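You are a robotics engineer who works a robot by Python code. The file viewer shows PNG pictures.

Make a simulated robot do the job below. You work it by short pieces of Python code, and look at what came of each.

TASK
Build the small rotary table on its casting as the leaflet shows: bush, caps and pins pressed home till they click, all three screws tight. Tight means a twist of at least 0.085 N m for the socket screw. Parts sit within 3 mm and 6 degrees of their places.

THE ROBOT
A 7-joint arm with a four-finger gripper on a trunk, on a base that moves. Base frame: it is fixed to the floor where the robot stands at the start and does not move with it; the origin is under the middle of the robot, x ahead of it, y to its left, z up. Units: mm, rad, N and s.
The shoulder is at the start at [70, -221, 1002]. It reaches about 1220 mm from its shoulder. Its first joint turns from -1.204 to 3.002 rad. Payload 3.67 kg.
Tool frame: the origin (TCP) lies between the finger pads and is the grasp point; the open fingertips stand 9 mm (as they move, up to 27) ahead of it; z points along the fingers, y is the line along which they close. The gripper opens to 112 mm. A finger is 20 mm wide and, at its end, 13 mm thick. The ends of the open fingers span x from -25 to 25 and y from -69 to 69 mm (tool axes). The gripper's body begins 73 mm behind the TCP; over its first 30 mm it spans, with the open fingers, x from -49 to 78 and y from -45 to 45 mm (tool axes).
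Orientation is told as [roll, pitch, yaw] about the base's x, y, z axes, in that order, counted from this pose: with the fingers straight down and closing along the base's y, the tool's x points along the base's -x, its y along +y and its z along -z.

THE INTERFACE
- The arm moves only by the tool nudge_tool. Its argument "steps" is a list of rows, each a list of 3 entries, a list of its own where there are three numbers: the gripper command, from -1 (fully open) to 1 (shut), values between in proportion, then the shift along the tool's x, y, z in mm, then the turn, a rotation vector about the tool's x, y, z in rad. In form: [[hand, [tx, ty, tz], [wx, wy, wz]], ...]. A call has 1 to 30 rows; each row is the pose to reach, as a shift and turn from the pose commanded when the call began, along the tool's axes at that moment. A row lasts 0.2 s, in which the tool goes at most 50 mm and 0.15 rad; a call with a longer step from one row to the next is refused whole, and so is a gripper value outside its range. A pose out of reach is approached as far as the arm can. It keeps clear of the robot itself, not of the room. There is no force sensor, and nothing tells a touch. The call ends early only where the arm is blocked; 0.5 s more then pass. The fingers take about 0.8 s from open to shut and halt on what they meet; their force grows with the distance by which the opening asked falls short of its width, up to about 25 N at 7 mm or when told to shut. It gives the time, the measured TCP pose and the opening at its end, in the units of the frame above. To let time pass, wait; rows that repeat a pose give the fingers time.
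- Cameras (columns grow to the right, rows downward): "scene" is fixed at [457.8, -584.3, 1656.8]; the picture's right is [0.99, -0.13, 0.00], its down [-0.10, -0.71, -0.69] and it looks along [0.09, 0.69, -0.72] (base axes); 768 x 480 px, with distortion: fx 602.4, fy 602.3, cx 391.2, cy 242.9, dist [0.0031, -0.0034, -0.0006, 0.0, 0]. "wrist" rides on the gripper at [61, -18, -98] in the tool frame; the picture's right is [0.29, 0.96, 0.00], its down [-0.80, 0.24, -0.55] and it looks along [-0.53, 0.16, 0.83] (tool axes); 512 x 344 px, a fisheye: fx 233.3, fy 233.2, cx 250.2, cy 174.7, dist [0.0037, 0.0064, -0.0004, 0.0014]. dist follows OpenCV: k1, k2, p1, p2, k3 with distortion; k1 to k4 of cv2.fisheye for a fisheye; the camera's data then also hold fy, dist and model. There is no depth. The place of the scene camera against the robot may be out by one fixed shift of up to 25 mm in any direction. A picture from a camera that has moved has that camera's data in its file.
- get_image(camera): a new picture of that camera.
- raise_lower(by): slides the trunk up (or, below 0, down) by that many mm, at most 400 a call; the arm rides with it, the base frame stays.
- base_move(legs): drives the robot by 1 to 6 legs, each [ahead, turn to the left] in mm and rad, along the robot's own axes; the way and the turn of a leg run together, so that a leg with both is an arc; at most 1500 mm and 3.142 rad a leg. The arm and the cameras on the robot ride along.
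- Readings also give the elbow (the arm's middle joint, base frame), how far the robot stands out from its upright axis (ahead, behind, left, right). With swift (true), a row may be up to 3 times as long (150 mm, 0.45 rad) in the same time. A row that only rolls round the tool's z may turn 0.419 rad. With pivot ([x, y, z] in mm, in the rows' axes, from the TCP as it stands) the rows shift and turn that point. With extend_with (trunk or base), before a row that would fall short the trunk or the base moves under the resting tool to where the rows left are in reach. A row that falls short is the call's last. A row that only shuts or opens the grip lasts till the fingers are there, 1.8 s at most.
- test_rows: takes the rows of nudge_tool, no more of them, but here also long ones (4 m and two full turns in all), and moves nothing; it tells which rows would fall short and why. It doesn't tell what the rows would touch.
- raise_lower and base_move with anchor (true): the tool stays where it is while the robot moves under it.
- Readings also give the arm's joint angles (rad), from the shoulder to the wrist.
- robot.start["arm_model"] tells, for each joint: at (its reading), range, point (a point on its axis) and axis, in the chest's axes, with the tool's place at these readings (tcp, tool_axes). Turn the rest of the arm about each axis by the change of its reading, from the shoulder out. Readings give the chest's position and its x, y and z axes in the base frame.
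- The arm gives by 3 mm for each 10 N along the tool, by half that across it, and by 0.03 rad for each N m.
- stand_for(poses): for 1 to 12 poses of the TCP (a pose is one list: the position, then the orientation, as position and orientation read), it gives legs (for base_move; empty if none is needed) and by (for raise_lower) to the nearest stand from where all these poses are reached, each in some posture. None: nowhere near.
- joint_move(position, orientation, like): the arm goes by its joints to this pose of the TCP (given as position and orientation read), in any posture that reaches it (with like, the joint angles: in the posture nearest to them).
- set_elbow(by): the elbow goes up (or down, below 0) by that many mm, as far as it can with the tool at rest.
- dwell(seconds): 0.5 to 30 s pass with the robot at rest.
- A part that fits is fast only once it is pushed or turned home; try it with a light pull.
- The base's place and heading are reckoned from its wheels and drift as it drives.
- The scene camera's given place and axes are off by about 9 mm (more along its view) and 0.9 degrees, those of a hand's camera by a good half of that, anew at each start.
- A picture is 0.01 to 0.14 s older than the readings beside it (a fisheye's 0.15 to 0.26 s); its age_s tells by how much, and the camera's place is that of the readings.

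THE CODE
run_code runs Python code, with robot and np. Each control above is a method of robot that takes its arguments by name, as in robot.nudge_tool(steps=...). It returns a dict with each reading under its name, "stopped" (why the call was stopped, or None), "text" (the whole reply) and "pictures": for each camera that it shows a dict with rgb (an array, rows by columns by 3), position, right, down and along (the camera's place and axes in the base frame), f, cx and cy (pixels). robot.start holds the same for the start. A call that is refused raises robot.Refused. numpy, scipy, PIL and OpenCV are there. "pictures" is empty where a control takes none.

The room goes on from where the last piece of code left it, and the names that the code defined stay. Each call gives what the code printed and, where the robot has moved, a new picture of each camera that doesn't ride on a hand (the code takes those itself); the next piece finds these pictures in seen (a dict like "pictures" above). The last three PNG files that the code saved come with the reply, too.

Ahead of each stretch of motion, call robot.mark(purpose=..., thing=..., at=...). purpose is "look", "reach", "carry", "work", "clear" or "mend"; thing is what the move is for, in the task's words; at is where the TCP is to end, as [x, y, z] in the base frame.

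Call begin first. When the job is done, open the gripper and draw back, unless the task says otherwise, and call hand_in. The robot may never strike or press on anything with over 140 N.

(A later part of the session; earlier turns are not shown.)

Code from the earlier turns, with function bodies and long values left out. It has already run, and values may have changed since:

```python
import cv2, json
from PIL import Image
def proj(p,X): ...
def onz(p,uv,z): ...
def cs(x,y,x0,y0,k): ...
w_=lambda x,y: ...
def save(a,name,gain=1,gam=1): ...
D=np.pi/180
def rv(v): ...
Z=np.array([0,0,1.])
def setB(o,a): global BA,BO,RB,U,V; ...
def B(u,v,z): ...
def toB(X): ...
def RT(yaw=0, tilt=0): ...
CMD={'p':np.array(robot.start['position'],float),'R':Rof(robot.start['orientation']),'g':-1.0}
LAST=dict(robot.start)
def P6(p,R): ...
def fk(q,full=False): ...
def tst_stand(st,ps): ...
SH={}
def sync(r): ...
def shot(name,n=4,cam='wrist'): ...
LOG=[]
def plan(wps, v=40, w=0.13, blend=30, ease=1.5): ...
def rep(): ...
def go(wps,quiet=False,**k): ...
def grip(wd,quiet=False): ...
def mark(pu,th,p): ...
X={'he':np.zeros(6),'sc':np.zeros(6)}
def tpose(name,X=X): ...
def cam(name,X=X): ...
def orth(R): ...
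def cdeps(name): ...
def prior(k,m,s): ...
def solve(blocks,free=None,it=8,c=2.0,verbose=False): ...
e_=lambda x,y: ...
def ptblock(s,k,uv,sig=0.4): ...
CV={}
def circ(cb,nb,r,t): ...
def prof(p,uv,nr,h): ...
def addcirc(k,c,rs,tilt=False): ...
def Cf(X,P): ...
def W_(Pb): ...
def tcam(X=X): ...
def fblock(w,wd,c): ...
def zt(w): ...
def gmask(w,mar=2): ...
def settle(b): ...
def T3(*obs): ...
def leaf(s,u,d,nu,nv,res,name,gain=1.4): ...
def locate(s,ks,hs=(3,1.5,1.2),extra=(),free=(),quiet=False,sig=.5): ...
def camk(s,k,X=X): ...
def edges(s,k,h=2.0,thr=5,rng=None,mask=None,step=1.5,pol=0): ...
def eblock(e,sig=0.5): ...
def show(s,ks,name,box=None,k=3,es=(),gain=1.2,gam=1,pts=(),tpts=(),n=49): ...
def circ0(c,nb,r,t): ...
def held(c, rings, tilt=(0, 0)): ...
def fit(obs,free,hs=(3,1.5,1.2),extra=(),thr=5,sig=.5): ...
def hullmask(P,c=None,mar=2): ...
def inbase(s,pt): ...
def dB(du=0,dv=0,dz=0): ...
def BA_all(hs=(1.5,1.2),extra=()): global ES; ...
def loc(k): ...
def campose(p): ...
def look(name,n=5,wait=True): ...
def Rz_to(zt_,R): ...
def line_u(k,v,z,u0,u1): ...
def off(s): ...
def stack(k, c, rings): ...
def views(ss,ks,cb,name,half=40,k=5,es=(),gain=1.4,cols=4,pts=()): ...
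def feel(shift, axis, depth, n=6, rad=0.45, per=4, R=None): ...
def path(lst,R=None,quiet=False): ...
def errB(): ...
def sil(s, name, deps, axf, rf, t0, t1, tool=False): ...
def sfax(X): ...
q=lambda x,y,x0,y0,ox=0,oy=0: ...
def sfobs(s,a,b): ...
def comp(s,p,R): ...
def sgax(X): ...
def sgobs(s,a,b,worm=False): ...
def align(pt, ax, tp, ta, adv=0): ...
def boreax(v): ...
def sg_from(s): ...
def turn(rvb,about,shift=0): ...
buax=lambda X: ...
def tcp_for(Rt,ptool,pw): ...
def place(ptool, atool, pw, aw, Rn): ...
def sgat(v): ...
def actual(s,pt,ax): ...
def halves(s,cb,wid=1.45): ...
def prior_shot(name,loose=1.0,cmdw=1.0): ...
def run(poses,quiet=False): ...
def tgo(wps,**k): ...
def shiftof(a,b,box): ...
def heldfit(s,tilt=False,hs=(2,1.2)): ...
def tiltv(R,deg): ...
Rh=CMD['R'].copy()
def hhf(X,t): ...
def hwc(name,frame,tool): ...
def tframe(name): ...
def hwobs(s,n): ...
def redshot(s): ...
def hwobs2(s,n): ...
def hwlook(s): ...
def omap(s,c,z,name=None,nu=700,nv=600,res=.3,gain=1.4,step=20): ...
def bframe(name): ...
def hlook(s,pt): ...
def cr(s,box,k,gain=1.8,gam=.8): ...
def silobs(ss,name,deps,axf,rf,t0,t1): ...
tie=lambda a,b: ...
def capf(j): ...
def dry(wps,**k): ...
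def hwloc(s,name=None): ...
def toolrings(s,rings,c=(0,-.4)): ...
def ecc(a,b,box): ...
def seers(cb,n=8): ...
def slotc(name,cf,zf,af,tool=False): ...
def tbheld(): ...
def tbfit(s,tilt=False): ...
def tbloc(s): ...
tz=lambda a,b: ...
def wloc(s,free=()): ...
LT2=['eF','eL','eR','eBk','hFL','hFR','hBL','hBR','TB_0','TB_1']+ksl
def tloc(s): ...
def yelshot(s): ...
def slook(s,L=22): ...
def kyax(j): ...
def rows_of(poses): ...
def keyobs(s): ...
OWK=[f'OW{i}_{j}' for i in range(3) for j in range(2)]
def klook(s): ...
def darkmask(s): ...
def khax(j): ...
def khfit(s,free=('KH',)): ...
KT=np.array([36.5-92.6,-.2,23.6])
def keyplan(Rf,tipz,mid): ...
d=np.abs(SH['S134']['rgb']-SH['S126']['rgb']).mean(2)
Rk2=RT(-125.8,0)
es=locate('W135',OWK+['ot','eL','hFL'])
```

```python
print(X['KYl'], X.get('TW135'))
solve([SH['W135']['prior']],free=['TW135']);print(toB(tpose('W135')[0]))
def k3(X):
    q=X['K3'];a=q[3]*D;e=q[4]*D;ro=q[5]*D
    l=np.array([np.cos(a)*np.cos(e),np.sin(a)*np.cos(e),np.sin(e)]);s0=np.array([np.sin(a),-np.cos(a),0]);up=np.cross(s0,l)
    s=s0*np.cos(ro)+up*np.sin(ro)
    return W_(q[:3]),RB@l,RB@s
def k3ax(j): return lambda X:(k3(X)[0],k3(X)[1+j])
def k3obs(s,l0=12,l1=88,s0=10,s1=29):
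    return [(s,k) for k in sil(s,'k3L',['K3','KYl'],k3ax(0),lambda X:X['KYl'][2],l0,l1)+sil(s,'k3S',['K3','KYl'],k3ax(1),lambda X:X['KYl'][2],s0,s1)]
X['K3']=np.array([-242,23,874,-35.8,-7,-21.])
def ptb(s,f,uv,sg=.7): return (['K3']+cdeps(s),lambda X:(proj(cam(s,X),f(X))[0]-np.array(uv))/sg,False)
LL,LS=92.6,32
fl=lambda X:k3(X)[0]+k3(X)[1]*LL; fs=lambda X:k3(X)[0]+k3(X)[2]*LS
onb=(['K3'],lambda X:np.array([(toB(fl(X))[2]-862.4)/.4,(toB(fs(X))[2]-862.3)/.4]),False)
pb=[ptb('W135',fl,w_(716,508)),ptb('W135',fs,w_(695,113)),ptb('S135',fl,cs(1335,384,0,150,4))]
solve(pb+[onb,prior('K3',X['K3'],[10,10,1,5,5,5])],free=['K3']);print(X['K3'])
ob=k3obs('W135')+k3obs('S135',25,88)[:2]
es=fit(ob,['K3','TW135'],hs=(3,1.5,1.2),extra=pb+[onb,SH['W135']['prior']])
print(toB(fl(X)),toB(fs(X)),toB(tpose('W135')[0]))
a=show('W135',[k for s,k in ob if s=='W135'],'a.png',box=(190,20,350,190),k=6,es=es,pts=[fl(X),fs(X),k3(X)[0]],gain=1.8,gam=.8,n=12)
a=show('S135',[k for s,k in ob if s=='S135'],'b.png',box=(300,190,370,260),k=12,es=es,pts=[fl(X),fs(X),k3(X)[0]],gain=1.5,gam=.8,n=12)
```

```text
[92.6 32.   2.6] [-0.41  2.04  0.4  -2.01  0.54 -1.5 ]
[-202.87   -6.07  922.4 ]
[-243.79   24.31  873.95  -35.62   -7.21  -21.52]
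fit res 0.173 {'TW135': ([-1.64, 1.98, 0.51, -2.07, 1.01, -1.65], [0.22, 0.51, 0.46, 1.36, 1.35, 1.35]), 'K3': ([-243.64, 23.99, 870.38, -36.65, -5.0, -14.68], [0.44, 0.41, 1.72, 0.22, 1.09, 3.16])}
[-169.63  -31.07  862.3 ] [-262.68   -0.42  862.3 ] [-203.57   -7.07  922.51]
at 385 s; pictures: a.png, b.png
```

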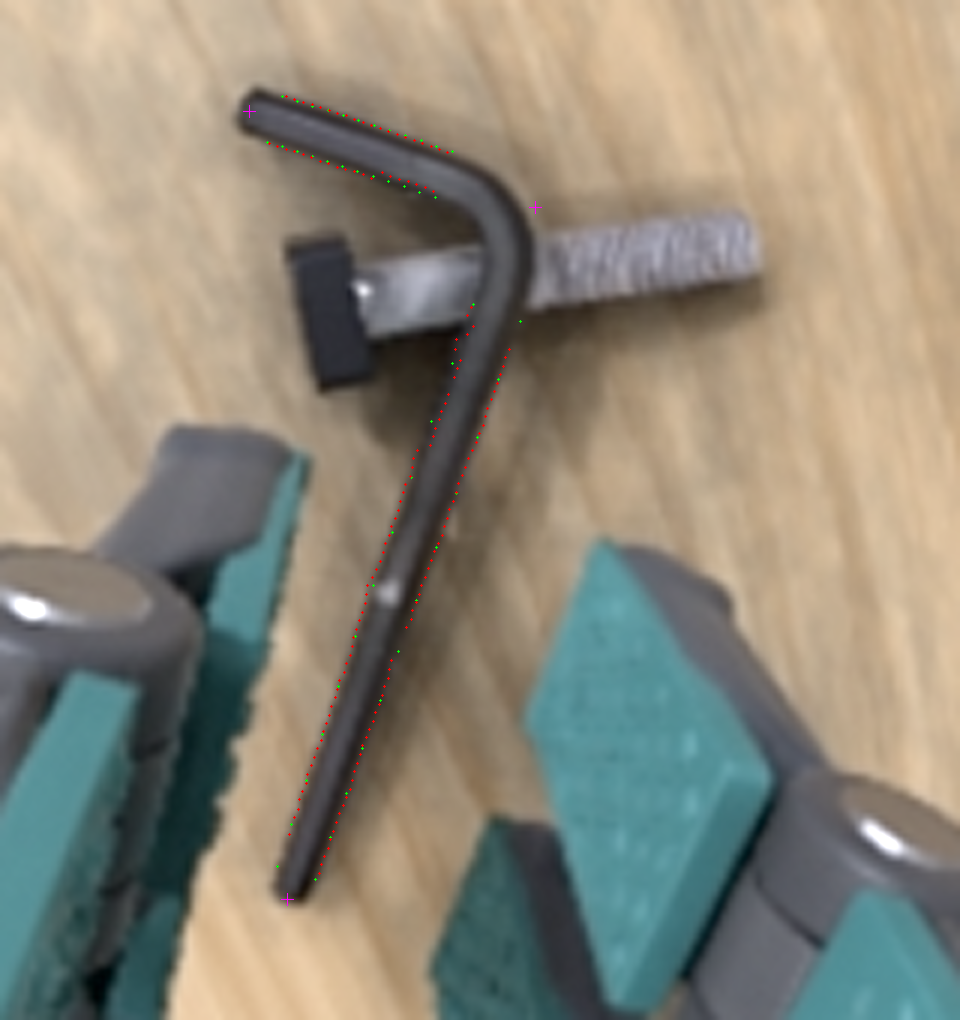

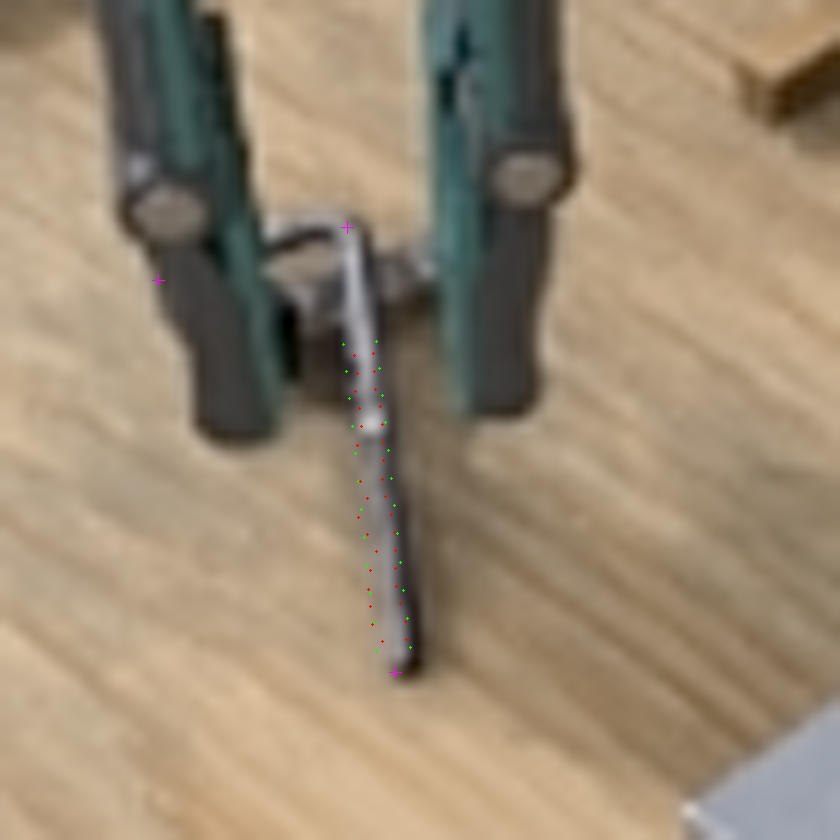

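```python
es=fit(ob[:4],['K3','TW135'],hs=(1.5,1.2),extra=pb[:2]+[onb,SH['W135']['prior'],(['K3'],lambda X:np.array([(X['K3'][2]-873.3)/.5]),False)])
c0,l,s=k3(X);lh=l-Z*l[2];lh/=np.linalg.norm(lh);sh=np.cross(lh,Z)
c=cam('W135')
for nm,px,z in (('head top a',(372,378),876),('head top b',(322,390),876),('head top c',(290,245),876),('head top d',(342,238),876),('end',(757,242),864.5)):
    P=onz(c,cs(*px,190,20,6),z);print(nm,toB(P),'a,b',(P-c0)@lh,(P-c0)@sh)
for e in LOG[-22:]: print(toB(e[0]),toB(e[2]),e[4],np.round(e[1][:,2]@RB,2))
for s in ['W128','W129','W130','W131','W132','W133','W134']:
    print(s,toB(SH[s]['cmd'][0]),toB(tpose(s)[0]),SH[s]['open'])
print(KT)
```

```text
fit res 0.107 {'TW135': ([-0.41, 2.04, 0.48, -2.14, 0.49, -1.5], [0.53, 0.53, 0.46, 1.36, 1.36, 1.36]), 'K3': ([-243.01, 24.41, 873.26, -36.25, -6.82, -19.92], [0.55, 0.55, 0.47, 0.15, 0.37, 1.09])}
head top a [-231.91    3.65  876.  ] a,b 21.22995151329876 10.183033409722475
head top b [-232.4   -1.5  876. ] a,b 23.875531725209775 14.628126110385157
head top c [-247.54    0.64  876.  ] a,b 10.401475762446037 21.848697911657204
head top d [-246.47    5.64  876.  ] a,b 8.301136968104746 17.186742191532645
end [-232.11   47.75  864.5 ] a,b -5.00916527373947 -25.260410475692115
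[152.22 -89.65 905.2 ] [150.98 -88.69 905.8 ] 17.9 [ 0.  0. -1.]
[152.22 -89.65 905.2 ] [151.25 -88.02 905.3 ] 9.9 [ 0.  0. -1.]
[152.22 -89.65 945.2 ] [150.85 -88.85 945.9 ] 9.9 [ 0.  0. -1.]
[ -1.94 -15.89 995.  ] [ -6.49 -14.77 995.7 ] 9.9 [ 0.  0. -1.]
[ -4.34 -14.99 994.5 ] [ -5.43 -14.71 994.2 ] 9.9 [ 0.  0. -1.]
[ -2.74 -14.99 993.  ] [ -3.72 -13.01 993.5 ] 9.9 [ 0.  0. -1.]
[ -2.64 -15.59 987.  ] [ -2.71 -12.53 988.  ] 9.9 [ 0.  0. -1.]
[ -2.64 -15.59 984.9 ] [ -3.89 -14.52 985.3 ] 9.9 [ 0.  0. -1.]
[ -2.64 -15.59 986.1 ] [ -2.59 -14.65 987.1 ] 30.0 [ 0.  0. -1.]
[-309.69    5.85  908.  ] [-311.53    7.69  910.3 ] 11.8 [ 0.  0. -1.]
[-309.39    5.75  884.4 ] [-311.13    7.88  886.2 ] 11.8 [ 0.  0. -1.]
[-309.39    5.75  882.4 ] [-311.19    7.8   886.2 ] 11.8 [ 0.  0. -1.]
[-309.39    5.75  882.4 ] [-311.36    7.42  885.8 ] 6.6 [ 0.  0. -1.]
[-309.39    5.75  904.4 ] [-310.76    6.07  906.9 ] 0.1 [ 0.  0. -1.]
[-309.39    5.75  904.4 ] [-309.96    7.1   905.3 ] 10.6 [ 0.  0. -1.]
[-309.6     5.85  884.7 ] [-310.1     8.22  886.5 ] 10.6 [ 0.  0. -1.]
[-309.6     5.85  884.7 ] [-309.64    7.99  886.  ] 6.2 [ 0.  0. -1.]
[-309.6     5.85  888.7 ] [-310.44    6.33  888.8 ] 6.2 [ 0.  0. -1.]
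[-309.6     5.85  907.7 ] [-311.31    6.5   908.9 ] 6.2 [ 0.  0. -1.]
[155.97 -98.78 967.27] [152.78 -95.81 967.6 ] 0.1 [-0.01  1.    0.  ]
[156.59 -98.43 934.75] [153.85 -96.39 935.9 ] 0.1 [-0.01  1.    0.  ]
[-201.   -7.  922.] [-202.58   -5.22  923.4 ] 26.0 [ 0.  0. -1.]
W128 [-309.39    5.75  882.4 ] [-311.33    6.38  886.08] 6.6
W129 [-309.39    5.75  904.4 ] [-310.72    6.45  905.99] 0.1
W130 [-309.6     5.85  884.7 ] [-310.3     6.91  886.4 ] 10.6
W131 [-309.6     5.85  884.7 ] [-309.9     6.85  886.02] 6.2
W132 [-309.6     5.85  888.7 ] [-310.7     7.04  888.96] 6.2
W133 [-309.6     5.85  907.7 ] [-310.12    6.99  908.23] 6.2
W134 [156.59 -98.43 934.75] [156.09 -95.54 935.05] 0.1
[-56.1  -0.2  23.6]
at 385 s; pictures: none, as the robot has not moved
```

```python
Rk3=RT(-126.2)
pt=c0+lh*51.5; d=pt-tpose('W135')[0]; d[2]=0
pg=CMD['p']+d; pg[2]=886.2
print(toB(pg))
mark('mend','hex key',pg)
go([(pg+Z*12,Rk3,12,10),(pg,Rk3,None,5)])
look('W136');shot('S136',4,'scene')
ob=k3obs('W136',12,88)
es=fit(ob,['TW136'],hs=(3,1.5,1.2),extra=[SH['W136']['prior']])
t,R=tpose('W136');print(toB(t),'corner in tool',(k3(X)[0]-t)@R,'tip',(fl(X)-t)@R,'tips z',toB(t)[2]-zt(LAST['opening']))
show('W136',[k for s,k in ob],'a.png',box=(120,0,400,260),k=4,es=es,gain=1.8,gam=.8,n=12);
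```

```text
[-199.61   -6.97  886.2 ]
t 387.8 cmd [-199.61   -6.97  886.2 ] err [-1.68  1.62  0.9 ] mrad [-1. -2.  5.] open 11.9 q [ 2.32  0.29  0.01  1.83 -0.43 -0.51  2.45]
fit res 0.147 {'TW136': ([-0.38, 2.36, 0.03, -1.45, 0.04, 5.94], [0.11, 0.06, 0.5, 1.36, 1.36, 1.33])}
[-201.69   -5.82  886.23] corner in tool [51.21  0.3  12.9 ] tip [-40.72  -0.32  24.04] tips z 859.9839092924831
at 388 s; pictures: scene, a.png
```

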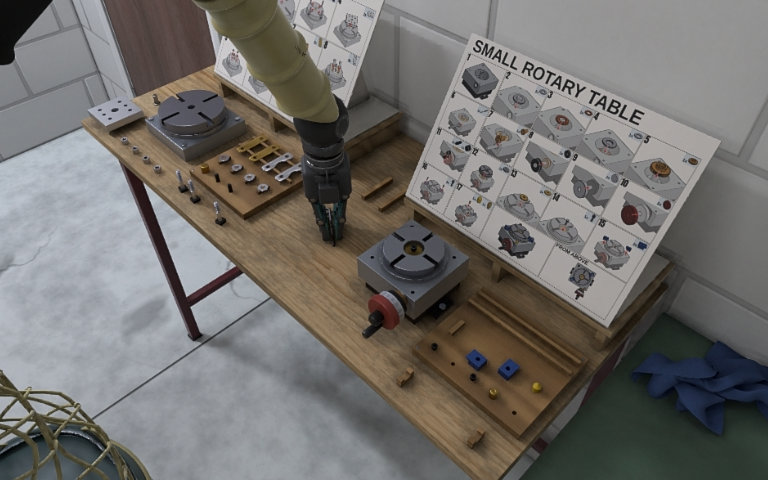

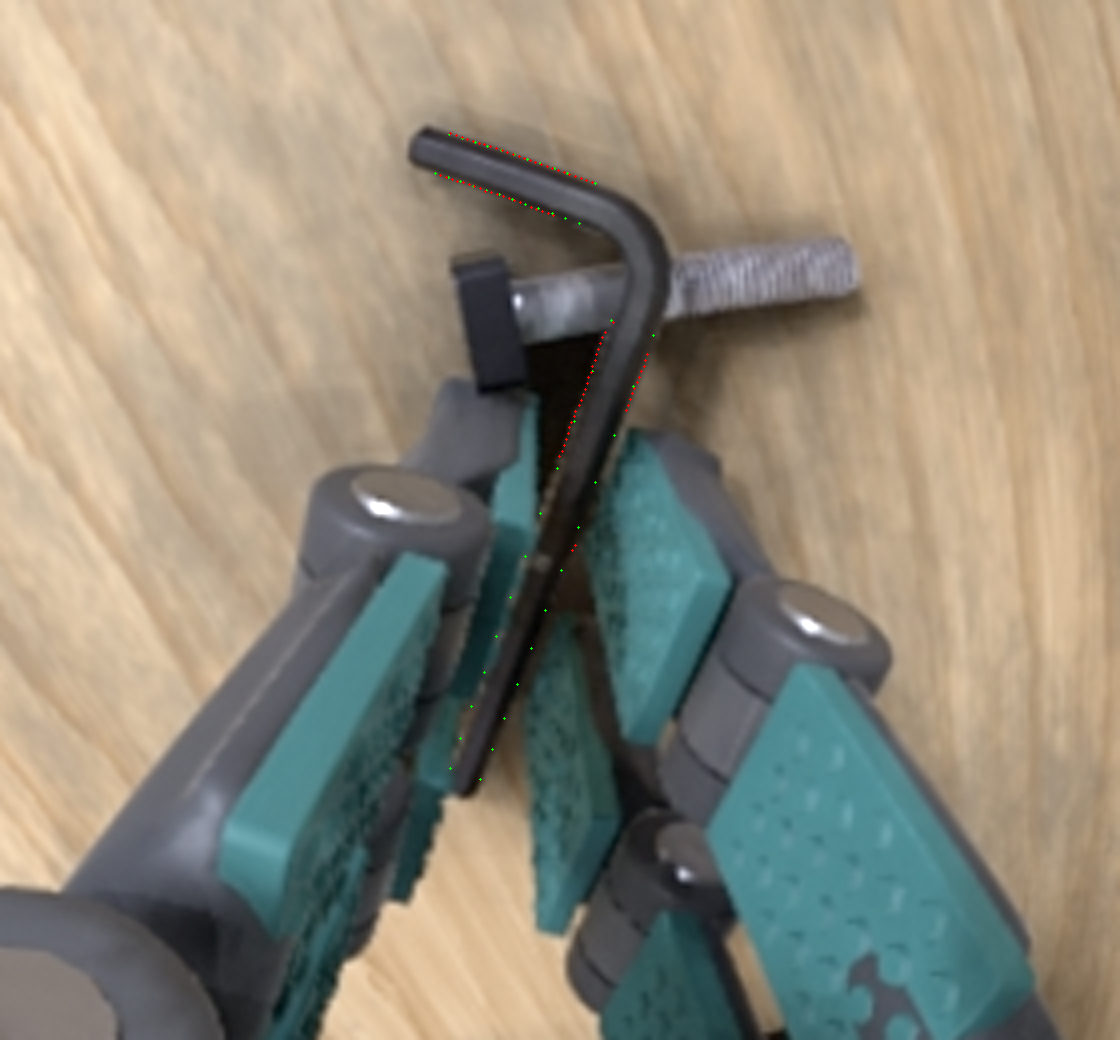

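```python
grip(0)
look('W137');shot('S137',4,'scene');rep()
show('W137',[k for s,k in k3obs('W137')],'a.png',box=(120,0,400,260),k=4,gain=1.8,gam=.8,n=12);
```

```text
t 388.9 cmd [-199.61   -6.97  886.2 ] err [-1.28  1.81  0.5 ] mrad [-3. -0.  5.] open 5.5 q [ 2.32  0.29  0.01  1.83 -0.43 -0.51  2.45]
t 389.4 cmd [-199.61   -6.97  886.2 ] err [-1.28  1.81  0.5 ] mrad [-3. -0.  3.] open 5.5 q [ 2.32  0.29  0.01  1.83 -0.43 -0.51  2.45]
at 389 s; pictures: scene, a.png
```

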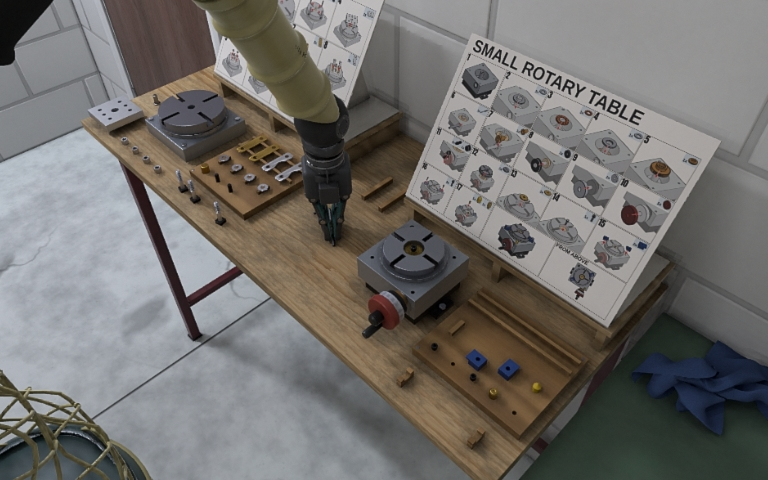

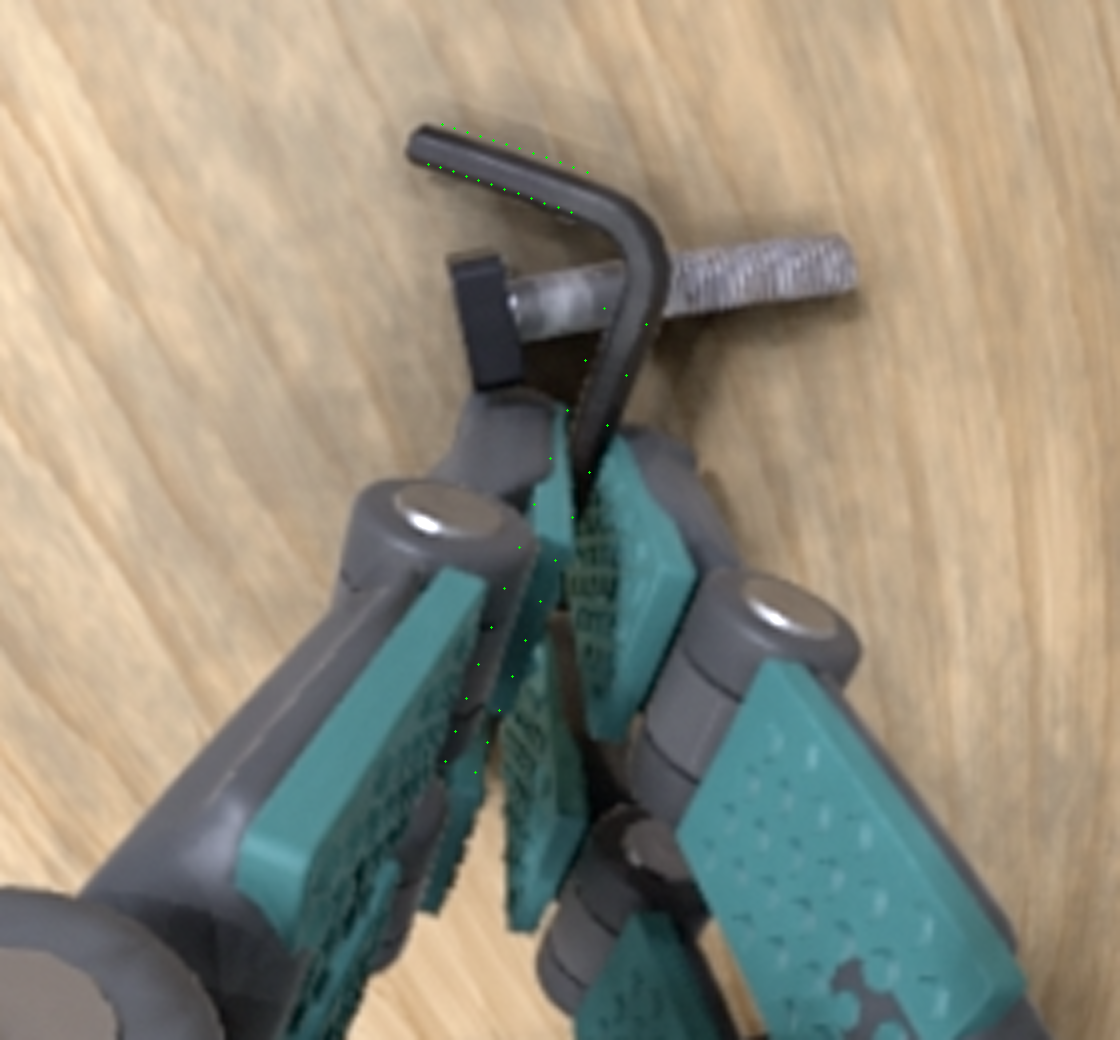

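```python
ob=k3obs('W137',12,26)
es=fit(ob,['TW137'],hs=(3,1.5,1.2),extra=[SH['W137']['prior']])
t,R=tpose('W137');ct=(k3(X)[0]-t)@R;print(toB(t),'corner in tool',ct,'tip',(fl(X)-t)@R)
X['KH']=np.r_[ct,11.9,0,-35]
def khfit(s,pr=None):
    SH[s]['tmask']=gmask(SH[s]['open'],0)
    ob=[(s,k) for k in sil(s,'khL',['KH','KYl'],khax(0),lambda X:X['KYl'][2],10,30,True)+sil(s,'khS',['KH','KYl'],khax(1),lambda X:X['KYl'][2],10,29,True)]
    es=fit(ob,['KH'],hs=(2,1.2),thr=4,extra=[prior('KH',X['KH'] if pr is None else pr,[1,1,.5,.5,.3,10])]);return ob,es
khfit('W137');KH0=X['KH'].copy()
mark('mend','hex key',dB(0,0,35))
go([(dB(0,0,35),None,None,9)],ease=2.5)
look('W138');ob,es=khfit('W138',KH0)
show('W138',[k for s,k in ob],'a.png',box=(120,0,400,260),k=4,es=es,gain=1.8,gam=.8,n=12);
```

```text
fit res 0.131 {'TW137': ([-0.19, 2.16, -0.14, -1.18, 1.28, 5.0], [0.13, 0.06, 0.5, 1.36, 1.36, 1.34])}
[-201.43   -5.79  886.06] corner in tool [51.4   0.09 12.74] tip [-40.53  -0.44  23.85]
fit res 0.207 {'KH': ([51.69, -0.39, 12.53, 12.03, 0.35, -44.04], [0.11, 0.14, 0.48, 0.5, 0.28, 5.43])}
t 391.1 cmd [-199.61   -6.97  921.2 ] err [-2.04  0.51  0.7 ] mrad [-1. -2.  5.] open 5.5 q [ 2.38  0.3   0.02  1.84 -0.44 -0.56  2.46]
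fit res 0.212 {'KH': ([51.58, -0.14, 12.16, 12.2, 0.93, -41.71], [0.1, 0.13, 0.47, 0.5, 0.27, 4.59])}
at 392 s; pictures: scene, a.png
```

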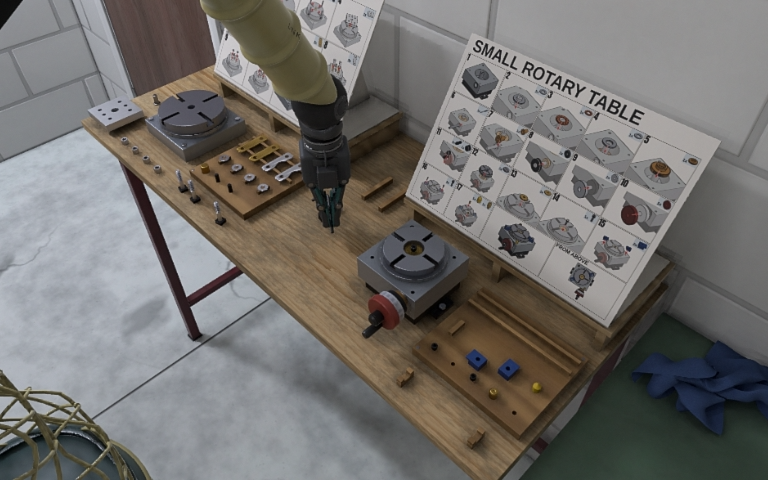

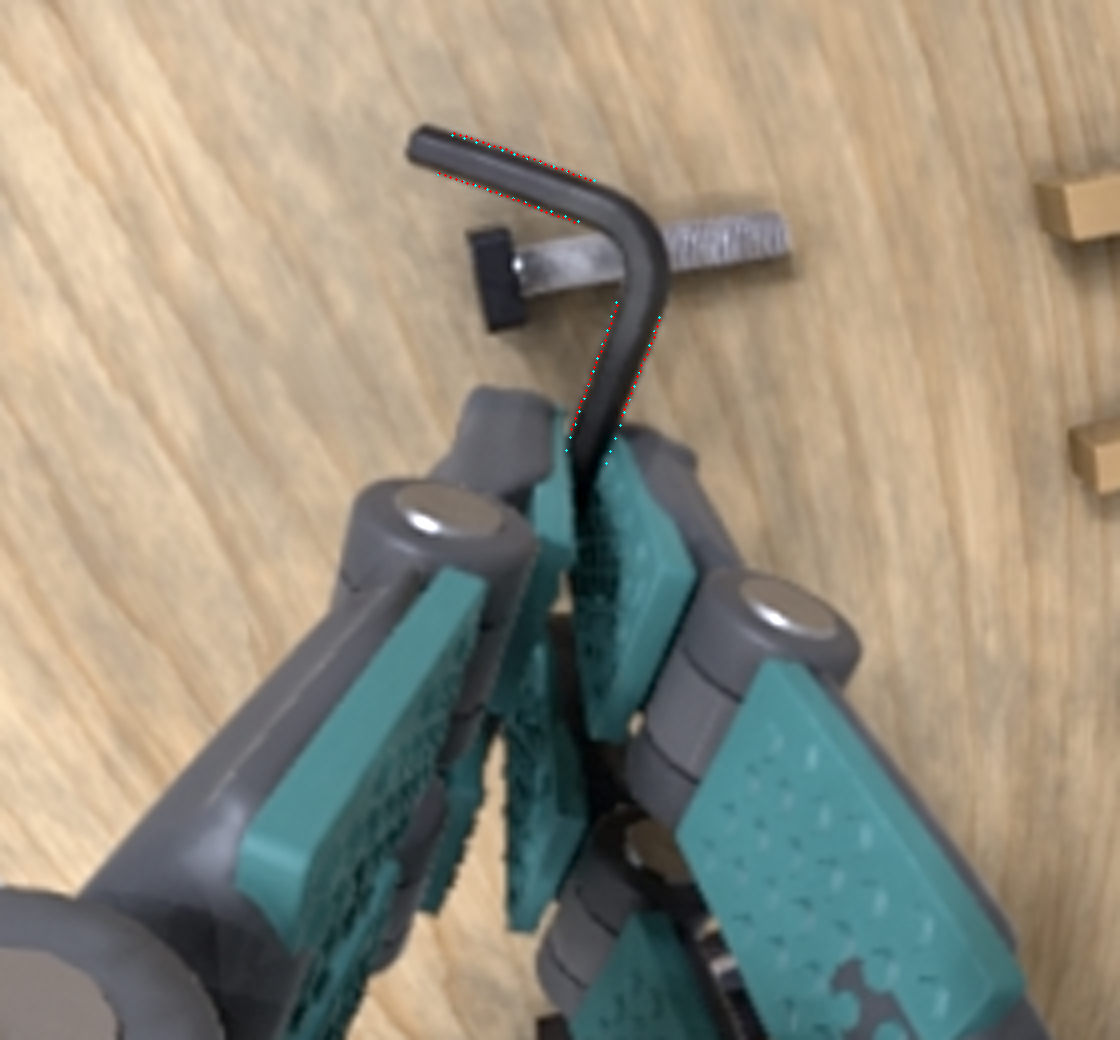

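```python
print(toB(cam('S137')['position']))
X['KH']=np.array([51.6,-.3,12.5,12.0,.2,-42])
kp,kd=khax(0)(X);KT=kp+kd*92.6;print(KT,kd)
pf,Rf=place(KT,kd,B(*X['TH'],874.9+8),-Z,Rh)
print(toB(pf),Rf.T@RB)
wp1=[(B(-180,-50,985),tiltv(RT(-130),10)),(B(-60,-125,1025),tiltv(RT(-165),55))]
wp2=[(B(0,-137,1025),tiltv(RT(-178),70)),(B(115,-120,1010),Rf),(pf+Z*40,Rf),(pf,Rf,None,10)]
print(dry(wp1,v=18,w=.06,ease=3));print(dry(wp1+wp2,v=18,w=.06,ease=3))
```

```text
[ 447.44 -492.76 1652.97]
[-40.34   1.82  23.3 ] [-0.99  0.02  0.12]
[155.   -91.66 925.72] [[ 0.02  0.12  0.99]
 [ 1.    0.   -0.02]
 [-0.01  0.99 -0.12]]
(24, 'every row is in reach')
(43, 'every row is in reach')
at 392 s; pictures: scene
```

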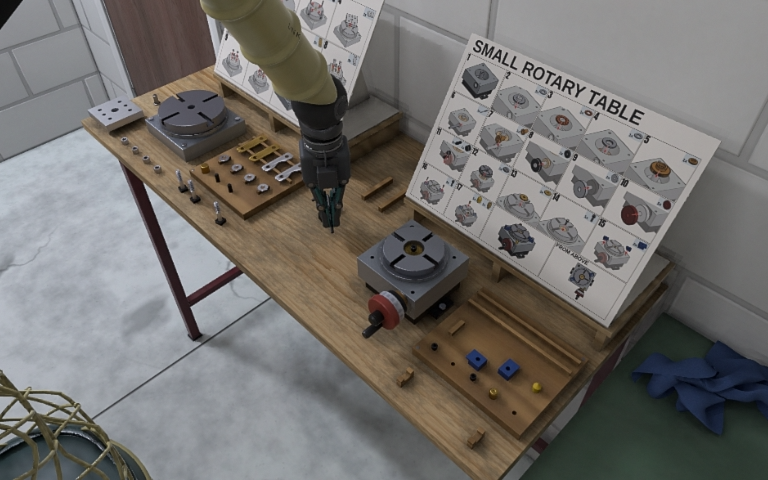

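```python
def khax(j):
    def f(X):
        q=X['KH'];R=rv(np.array([0,q[3],q[4]])/100)@rv(np.array([q[5],0,0])/100);return q[:3].copy(),R@np.array([[-1.,0,0],[0,-1.,0]][j])
    return f
X['KH']=np.array([51.6,-.3,12.5,12.0,.2,-38]);khfit('W137');khfit('W138',X['KH'].copy());KH0=X['KH'].copy()
kp,kd=khax(0)(X);KT=kp+kd*92.6;print(KT,kd)
KT[1]=-.4;kd=(KT-kp)/np.linalg.norm(KT-kp)
pf,Rf=place(KT,kd,B(*X['TH'],874.9+8),-Z,Rh)
mark('carry','hex key',pf)
tgo(wp1,v=18,w=.06,ease=3)
look('W139',wait=False);ob,es=khfit('W139',KH0)
show('W139',[k for s,k in ob],'a.png',box=(120,0,400,260),k=4,es=es,gain=1.8,gam=.8,n=12);
```

```text
fit res 0.151 {'KH': ([51.34, -0.0, 12.23, 12.03, 0.28, -39.32], [0.13, 0.12, 0.48, 0.49, 0.29, 4.35])}
fit res 0.101 {'KH': ([51.29, 0.2, 11.99, 12.2, 0.46, -38.39], [0.11, 0.11, 0.46, 0.49, 0.28, 3.79])}
[-40.62  -0.23  23.26] [-0.99 -0.    0.12]
t 396.9 cmd [ -60. -125. 1025.] err [-0.28  2.89  0.6 ] mrad [-6.  3. -3.] open 5.5 q [ 2.81  0.55 -0.45  2.43 -0.38  0.69  2.6 ]
fit res 0.15 {'KH': ([51.51, 0.35, 12.23, 12.17, 0.43, -35.09], [0.12, 0.11, 0.47, 0.49, 0.28, 4.0])}
at 397 s; pictures: scene, a.png
```

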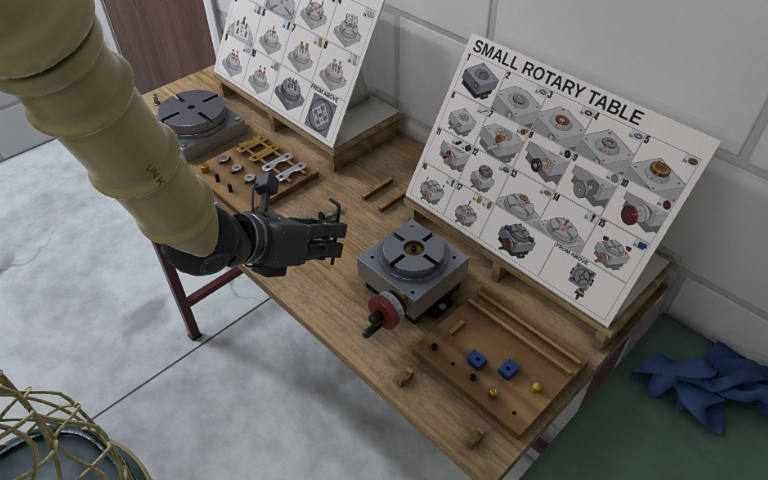

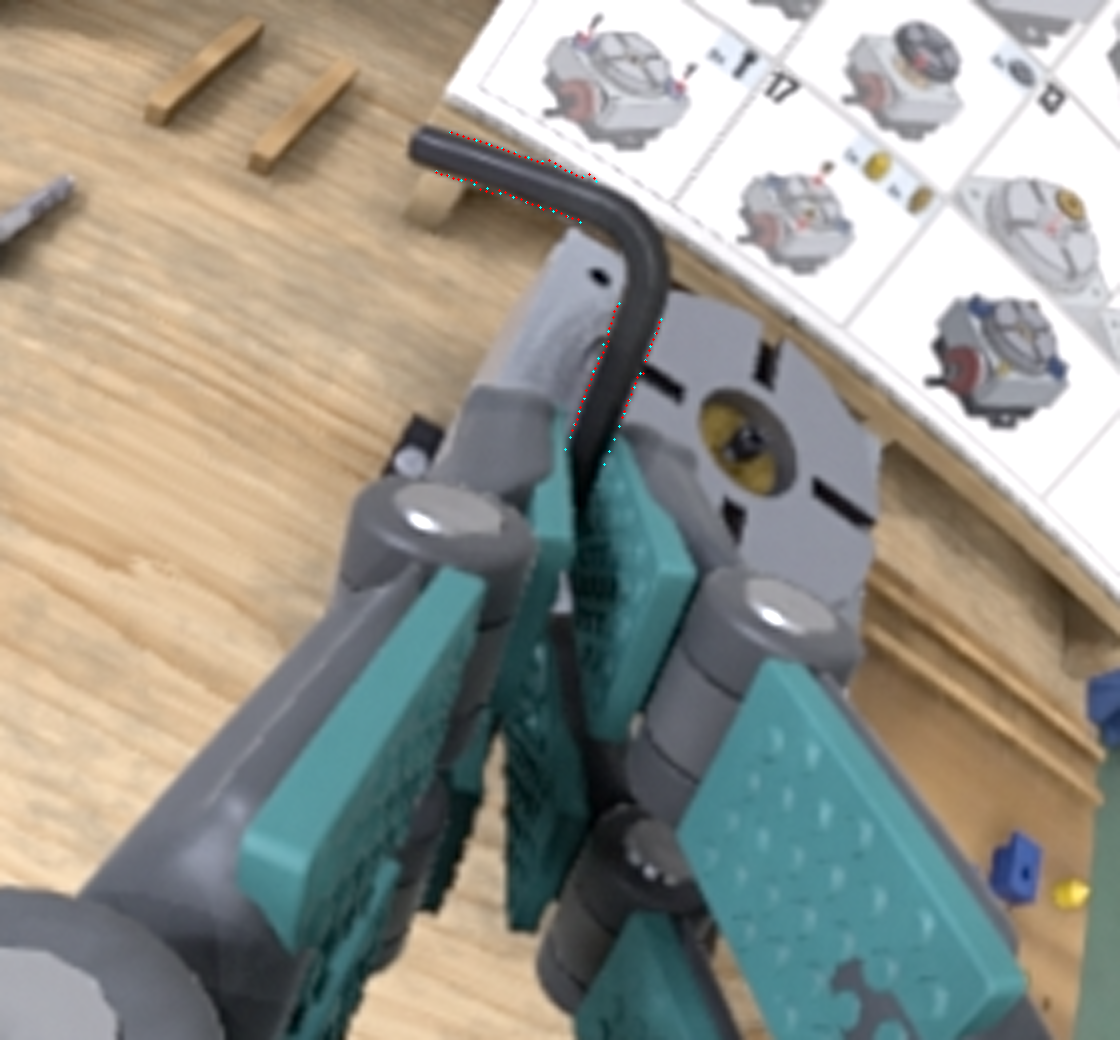

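```python
shot('S139',10,'scene');look('W139b',wait=False);rep()
SH['W139b']['prior']=prior_shot('W139b',loose=2)
kk=[k for s,k in ob]
SH['W139b']['hmask']=SH['W139b']['mask']|hullmask(np.vstack([CV[k][1](X,np.linspace(-.6,1,9)) for k in kk[:2]]),mar=3)
es=locate('W139b',['TB_0','TB_1','TB_2','hBL','eL','eBk']);print(LT2)
show('W139b',LT2,'a.png',box=(120,0,400,260),k=4,es=es,gain=1.4,gam=.8,n=22);
t,R=tpose('W139b');tb=lambda q:t+R@np.asarray(q)
ln=np.array([tb(kp+(KT-kp)*f) for f in np.linspace(0,1,20)])
show('S139',[ln,'TB_0','TB_1'],'b.png',box=(300,185,370,275),k=12,gain=1.5,gam=.8,pts=[tb(KT)]);
```

```text
t 396.9 cmd [ -60. -125. 1025.] err [-0.28  2.89  0.6 ] mrad [-6.  3. -3.] open 5.5 q [ 2.81  0.55 -0.45  2.43 -0.38  0.69  2.6 ]
W139b tcp [ -59.3  -123.41 1025.48] d [0.7  1.59 0.48] mrad [-9.9  -1.85 -0.17] sd [0.52 0.38 0.51 2.02 2.12 2.25] res 0.17640395138546472
['eF', 'eL', 'eR', 'eBk', 'hFL', 'hFR', 'hBL', 'hBR', 'TB_0', 'TB_1', 'sl0+1', 'sl0-1', 'sl1+1', 'sl1-1', 'sl2+1', 'sl2-1', 'sl3+1', 'sl3-1']
at 397 s; pictures: a.png, b.png
```

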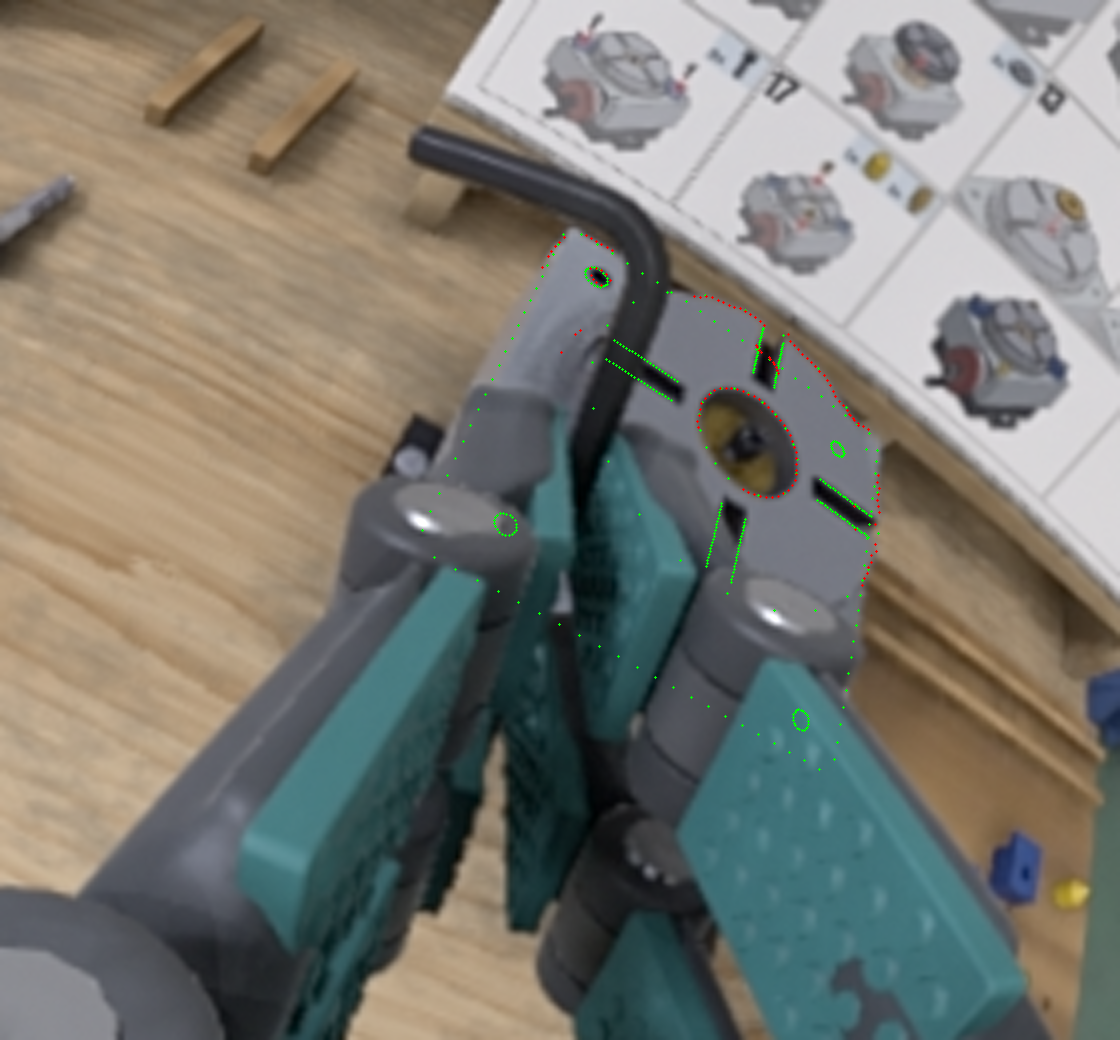

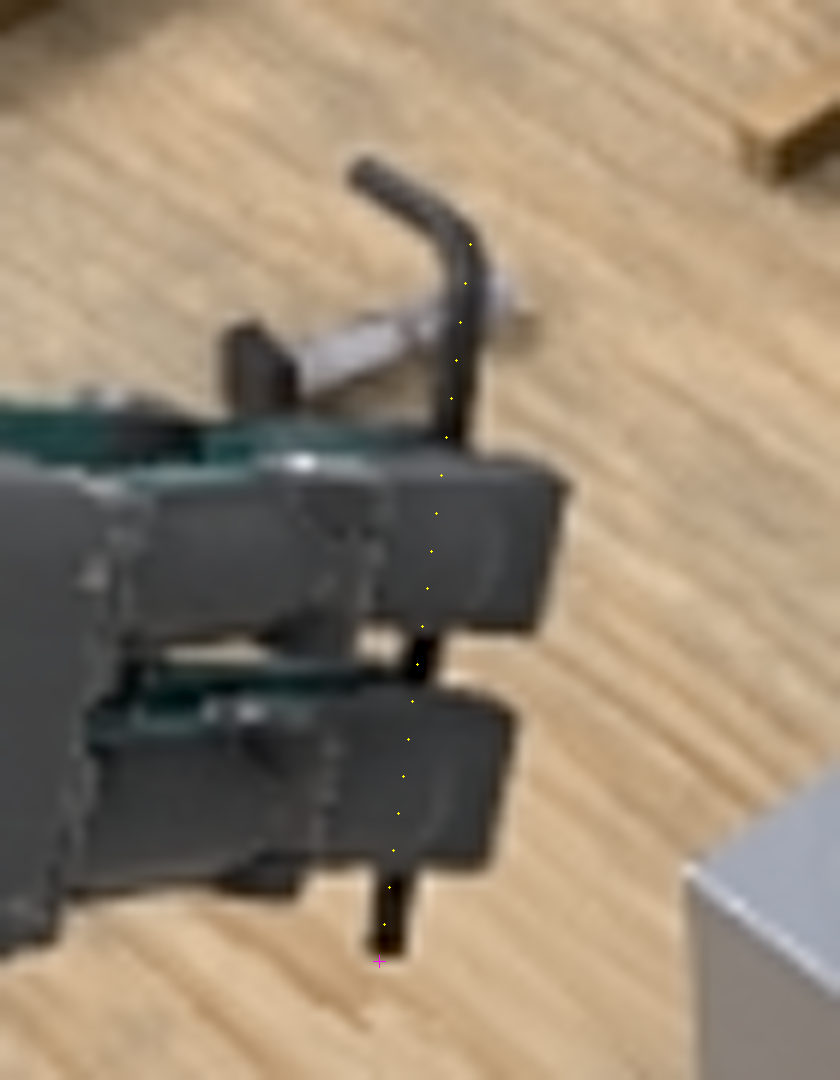

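```python
kp=np.array([51.4,0,12.0]);KT=np.array([-40.3,-.4,23.8]);kd=(KT-kp)/np.linalg.norm(KT-kp)
pf,Rf=place(KT,kd,B(*X['TH'],874.9+6),-Z,Rh)
pf=pf+RB@np.array([.5,-2.2,-.3])
wp2=[(B(10,-135,1025),tiltv(RT(-178),70)),(B(120,-115,1005),Rf),(pf+Z*40,Rf),(pf,Rf,None,9)]
print(dry(wp2,v=20,w=.06,ease=3))
mark('carry','hex key',pf)
tgo(wp2,v=20,w=.06,ease=3)
look('W140');shot('S140',10,'scene');ob,es=khfit('W140',KH0)
def hloc(s,loose=2):
    SH[s]['prior']=prior_shot(s,loose=loose)
    SH[s]['hmask']=SH[s]['mask']|hullmask(np.array([khax(0)(X)[0]+khax(0)(X)[1]*a+np.array(d) for a in (0,40) for d in ((0,3,0),(0,-3,0))]),mar=2)|hullmask(np.array([khax(1)(X)[0]+khax(1)(X)[1]*a+np.array(d) for a in (0,34) for d in ((3,0,0),(-3,0,0))]),mar=2)
    es=locate(s,HK);print('tip',inbase(s,KT),'hole',X['TH'],'top',inbase(s,kp));return es
HK=['c10','c20','hFR','eR','eF','SC1_0','SC3_0']
es=hloc('W140')
show('W140',HK+['TH_0'],'a.png',box=(0,0,512,344),k=3,es=es,gain=1.4,gam=.8,n=22);
```

```text
(22, 'every row is in reach')
t 401.7 cmd [156.58 -93.88 923.61] err [-1.78  1.95 -0.61] mrad [-3.  2. -3.] open 5.5 q [ 2.74  1.11 -0.65  2.   -1.04  1.04  2.96]
fit res 0.158 {'KH': ([51.28, 0.32, 11.95, 12.36, 0.58, -37.93], [0.11, 0.11, 0.47, 0.49, 0.28, 3.64])}
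W140 tcp [155.29 -90.57 922.39] d [-1.29  3.31 -1.22] mrad [-5.12  1.16 -3.88] sd [0.41 0.89 0.42 2.02 2.61 2.92] res 0.15879806863238868
tip [154.99 -72.33 879.28] hole [155.76 -73.22] top [155.1  -71.86 971.74]
at 402 s; pictures: scene, a.png
```

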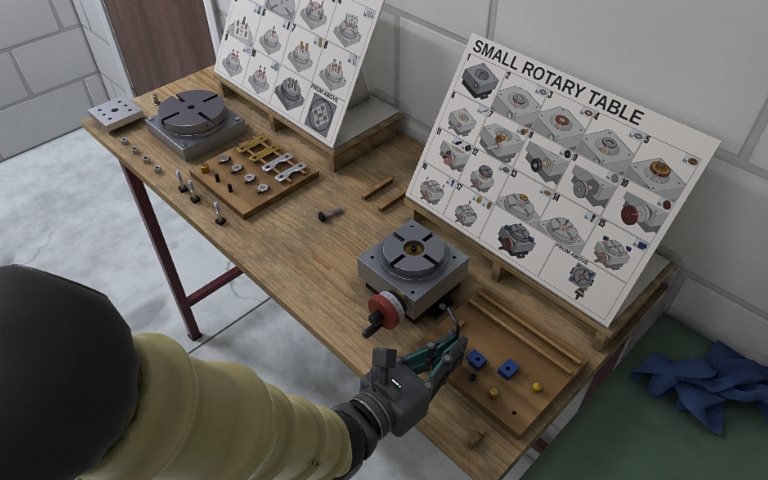

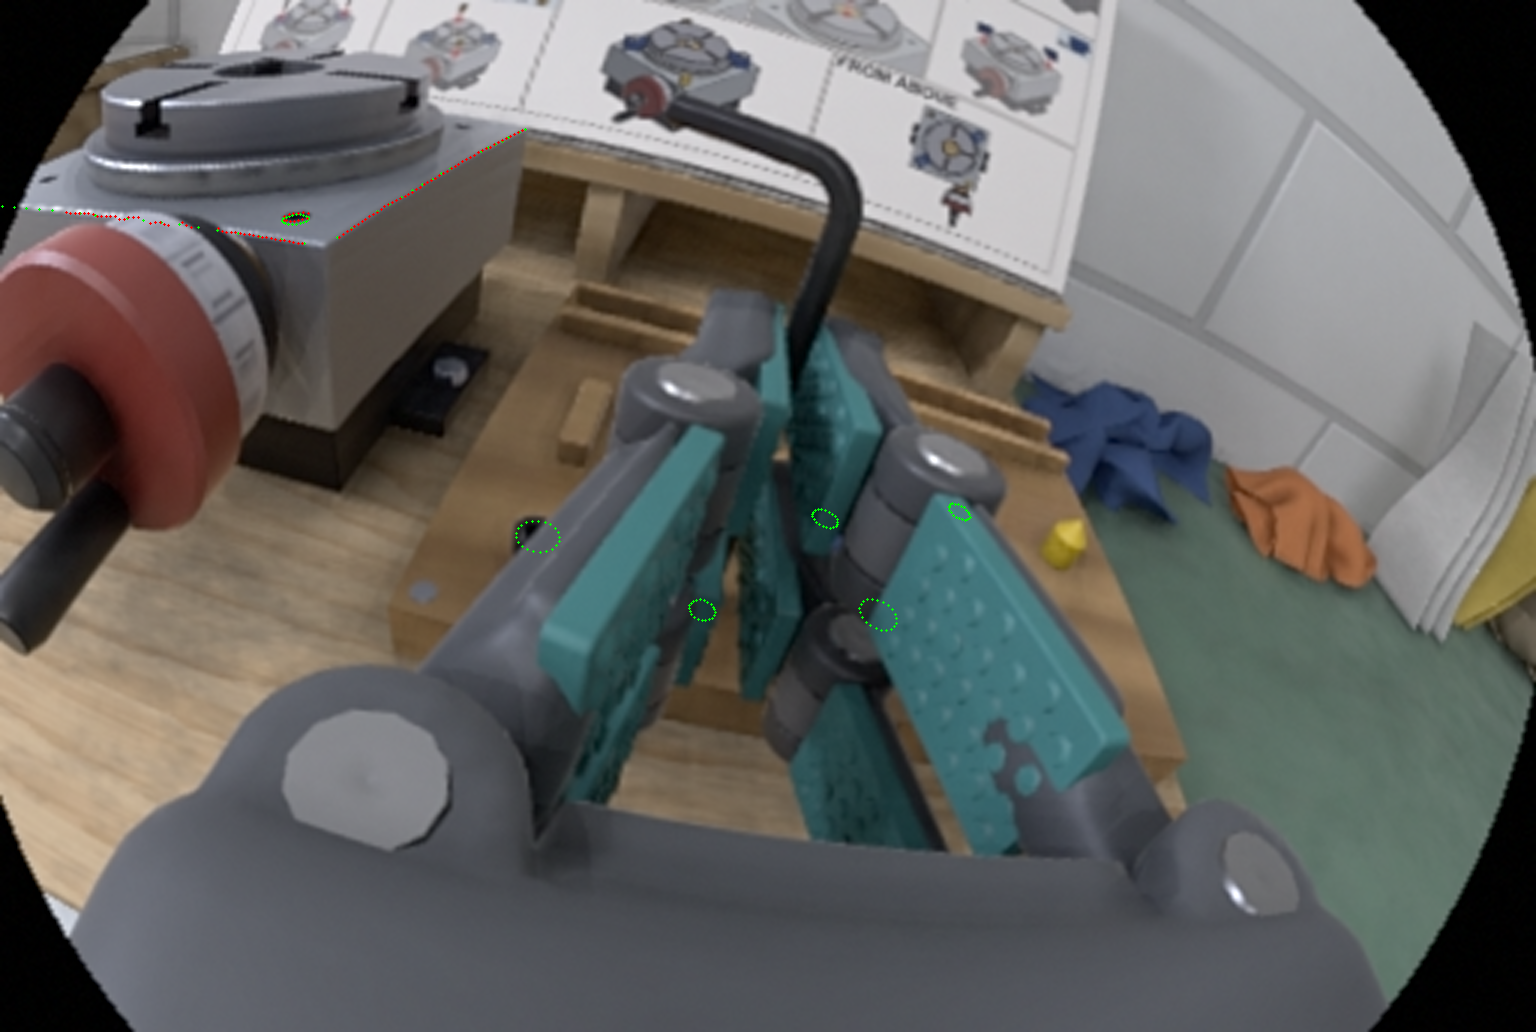

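```python
print([k for k in CV if '@' not in k])
c=cam('W140');gd=toB(onz(c,w_(423,592),875));print(gd)
print(seers(gd,12));print(seers([262,-28,885],12));print(seers([155.8,-73.2,875],12))
ss=[s for d,s in seers(gd,8)]
views(ss,['SC1_0'],gd,'a.png',half=30,k=6,pts=[W_(gd)])
ss=[s for d,s in seers([262,-28,885],8)]
views(ss,['c20'],[262,-28,885],'b.png',half=30,k=6)
```

```text
['eR', 'eBk', 'eL', 'eF', 'pocket', 'posth', 'posto', 'hFR', 'hFL', 'hBR', 'hBL', 'w10', 'w11', 'cage0', 'cage1', 'bw0', 'bw1', 'hw0', 'hw1', 'dial0', 'dial1', 'w20', 'w21', 'nail0', 'c10', 'c20', 'hwh0', 'H0', 'H1', 'inw', 'WH_0', 'WH_1', 'WH_2', 'WH_3', 'H2', 'WI_0', 'WI_1', 'bore', 'boss', 'sgend', 'sgtip', 'BU_0', 'BU_1', 'BU_2', 'BU_3', 'bn', 'fl0', 'fl1', 'CO_0', 'CO_1', 'CO_2', 'bfl', 'vFL', 'vFR', 'se', 'Hh', 'H3', 'Hat', 'Hao', 'Hab', 'Hah', 'Hahb', 'Hap', 'Hbt', 'Hbo', 'Hbb', 'Hbh', 'Hbhb', 'Hbp', 'CP_0', 'CP_1', 'CP_2', 'HWt', 'HWo', 'HWb', 'HWh', 'HWhb', 'HWp', 'PN_0', 'PN_1', 'PN_2', 'cap0', 'cap1', 'cap2', 'TB_0', 'TB_1', 'TB_2', 'TB_3', 'TB_4', 'TB_5', 'TB_6', 'sl0+1', 'sl0-1', 'sl1+1', 'sl1-1', 'sl2+1', 'sl2-1', 'sl3+1', 'sl3-1', 'H4', 'hsl0+1', 'hsl0-1', 'hsl1+1', 'hsl1-1', 'hsl2+1', 'hsl2-1', 'hsl3+1', 'hsl3-1', 'BW_0', 'BW_1', 'BW_2', 'SC1_0', 'SC1_1', 'SC1_2', 'SC2_0', 'SC2_1', 'SC2_2', 'SC3_0', 'SC3_1', 'SC3_2', 'CS_0', 'CS_1', 'CS_2', 'ot', 'OW0_0', 'OW0_1', 'OW1_0', 'OW1_1', 'OW2_0', 'OW2_1', 'TH_0']
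[ 96.64 -87.47 875.  ]
[(146, 'W117'), (148, 'W116'), (151, 'W114'), (152, 'W109'), (153, 'W110'), (154, 'W48'), (158, 'W49'), (159, 'W50'), (163, 'W113'), (168, 'W51'), (171, 'W52'), (173, 'W37')]
[(116, 'W18'), (131, 'W33'), (133, 'W32'), (134, 'W91'), (134, 'W92'), (139, 'W17'), (141, 'W11'), (143, 'W12'), (149, 'W31'), (159, 'W90'), (161, 'W116'), (161, 'W117')]
[(133, 'W116'), (149, 'W109'), (150, 'W110'), (150, 'W113'), (173, 'W91'), (173, 'W92'), (175, 'W115'), (186, 'W6'), (186, 'W7'), (188, 'W48'), (191, 'W49'), (192, 'W50')]
at 402 s; pictures: a.png, b.png
```

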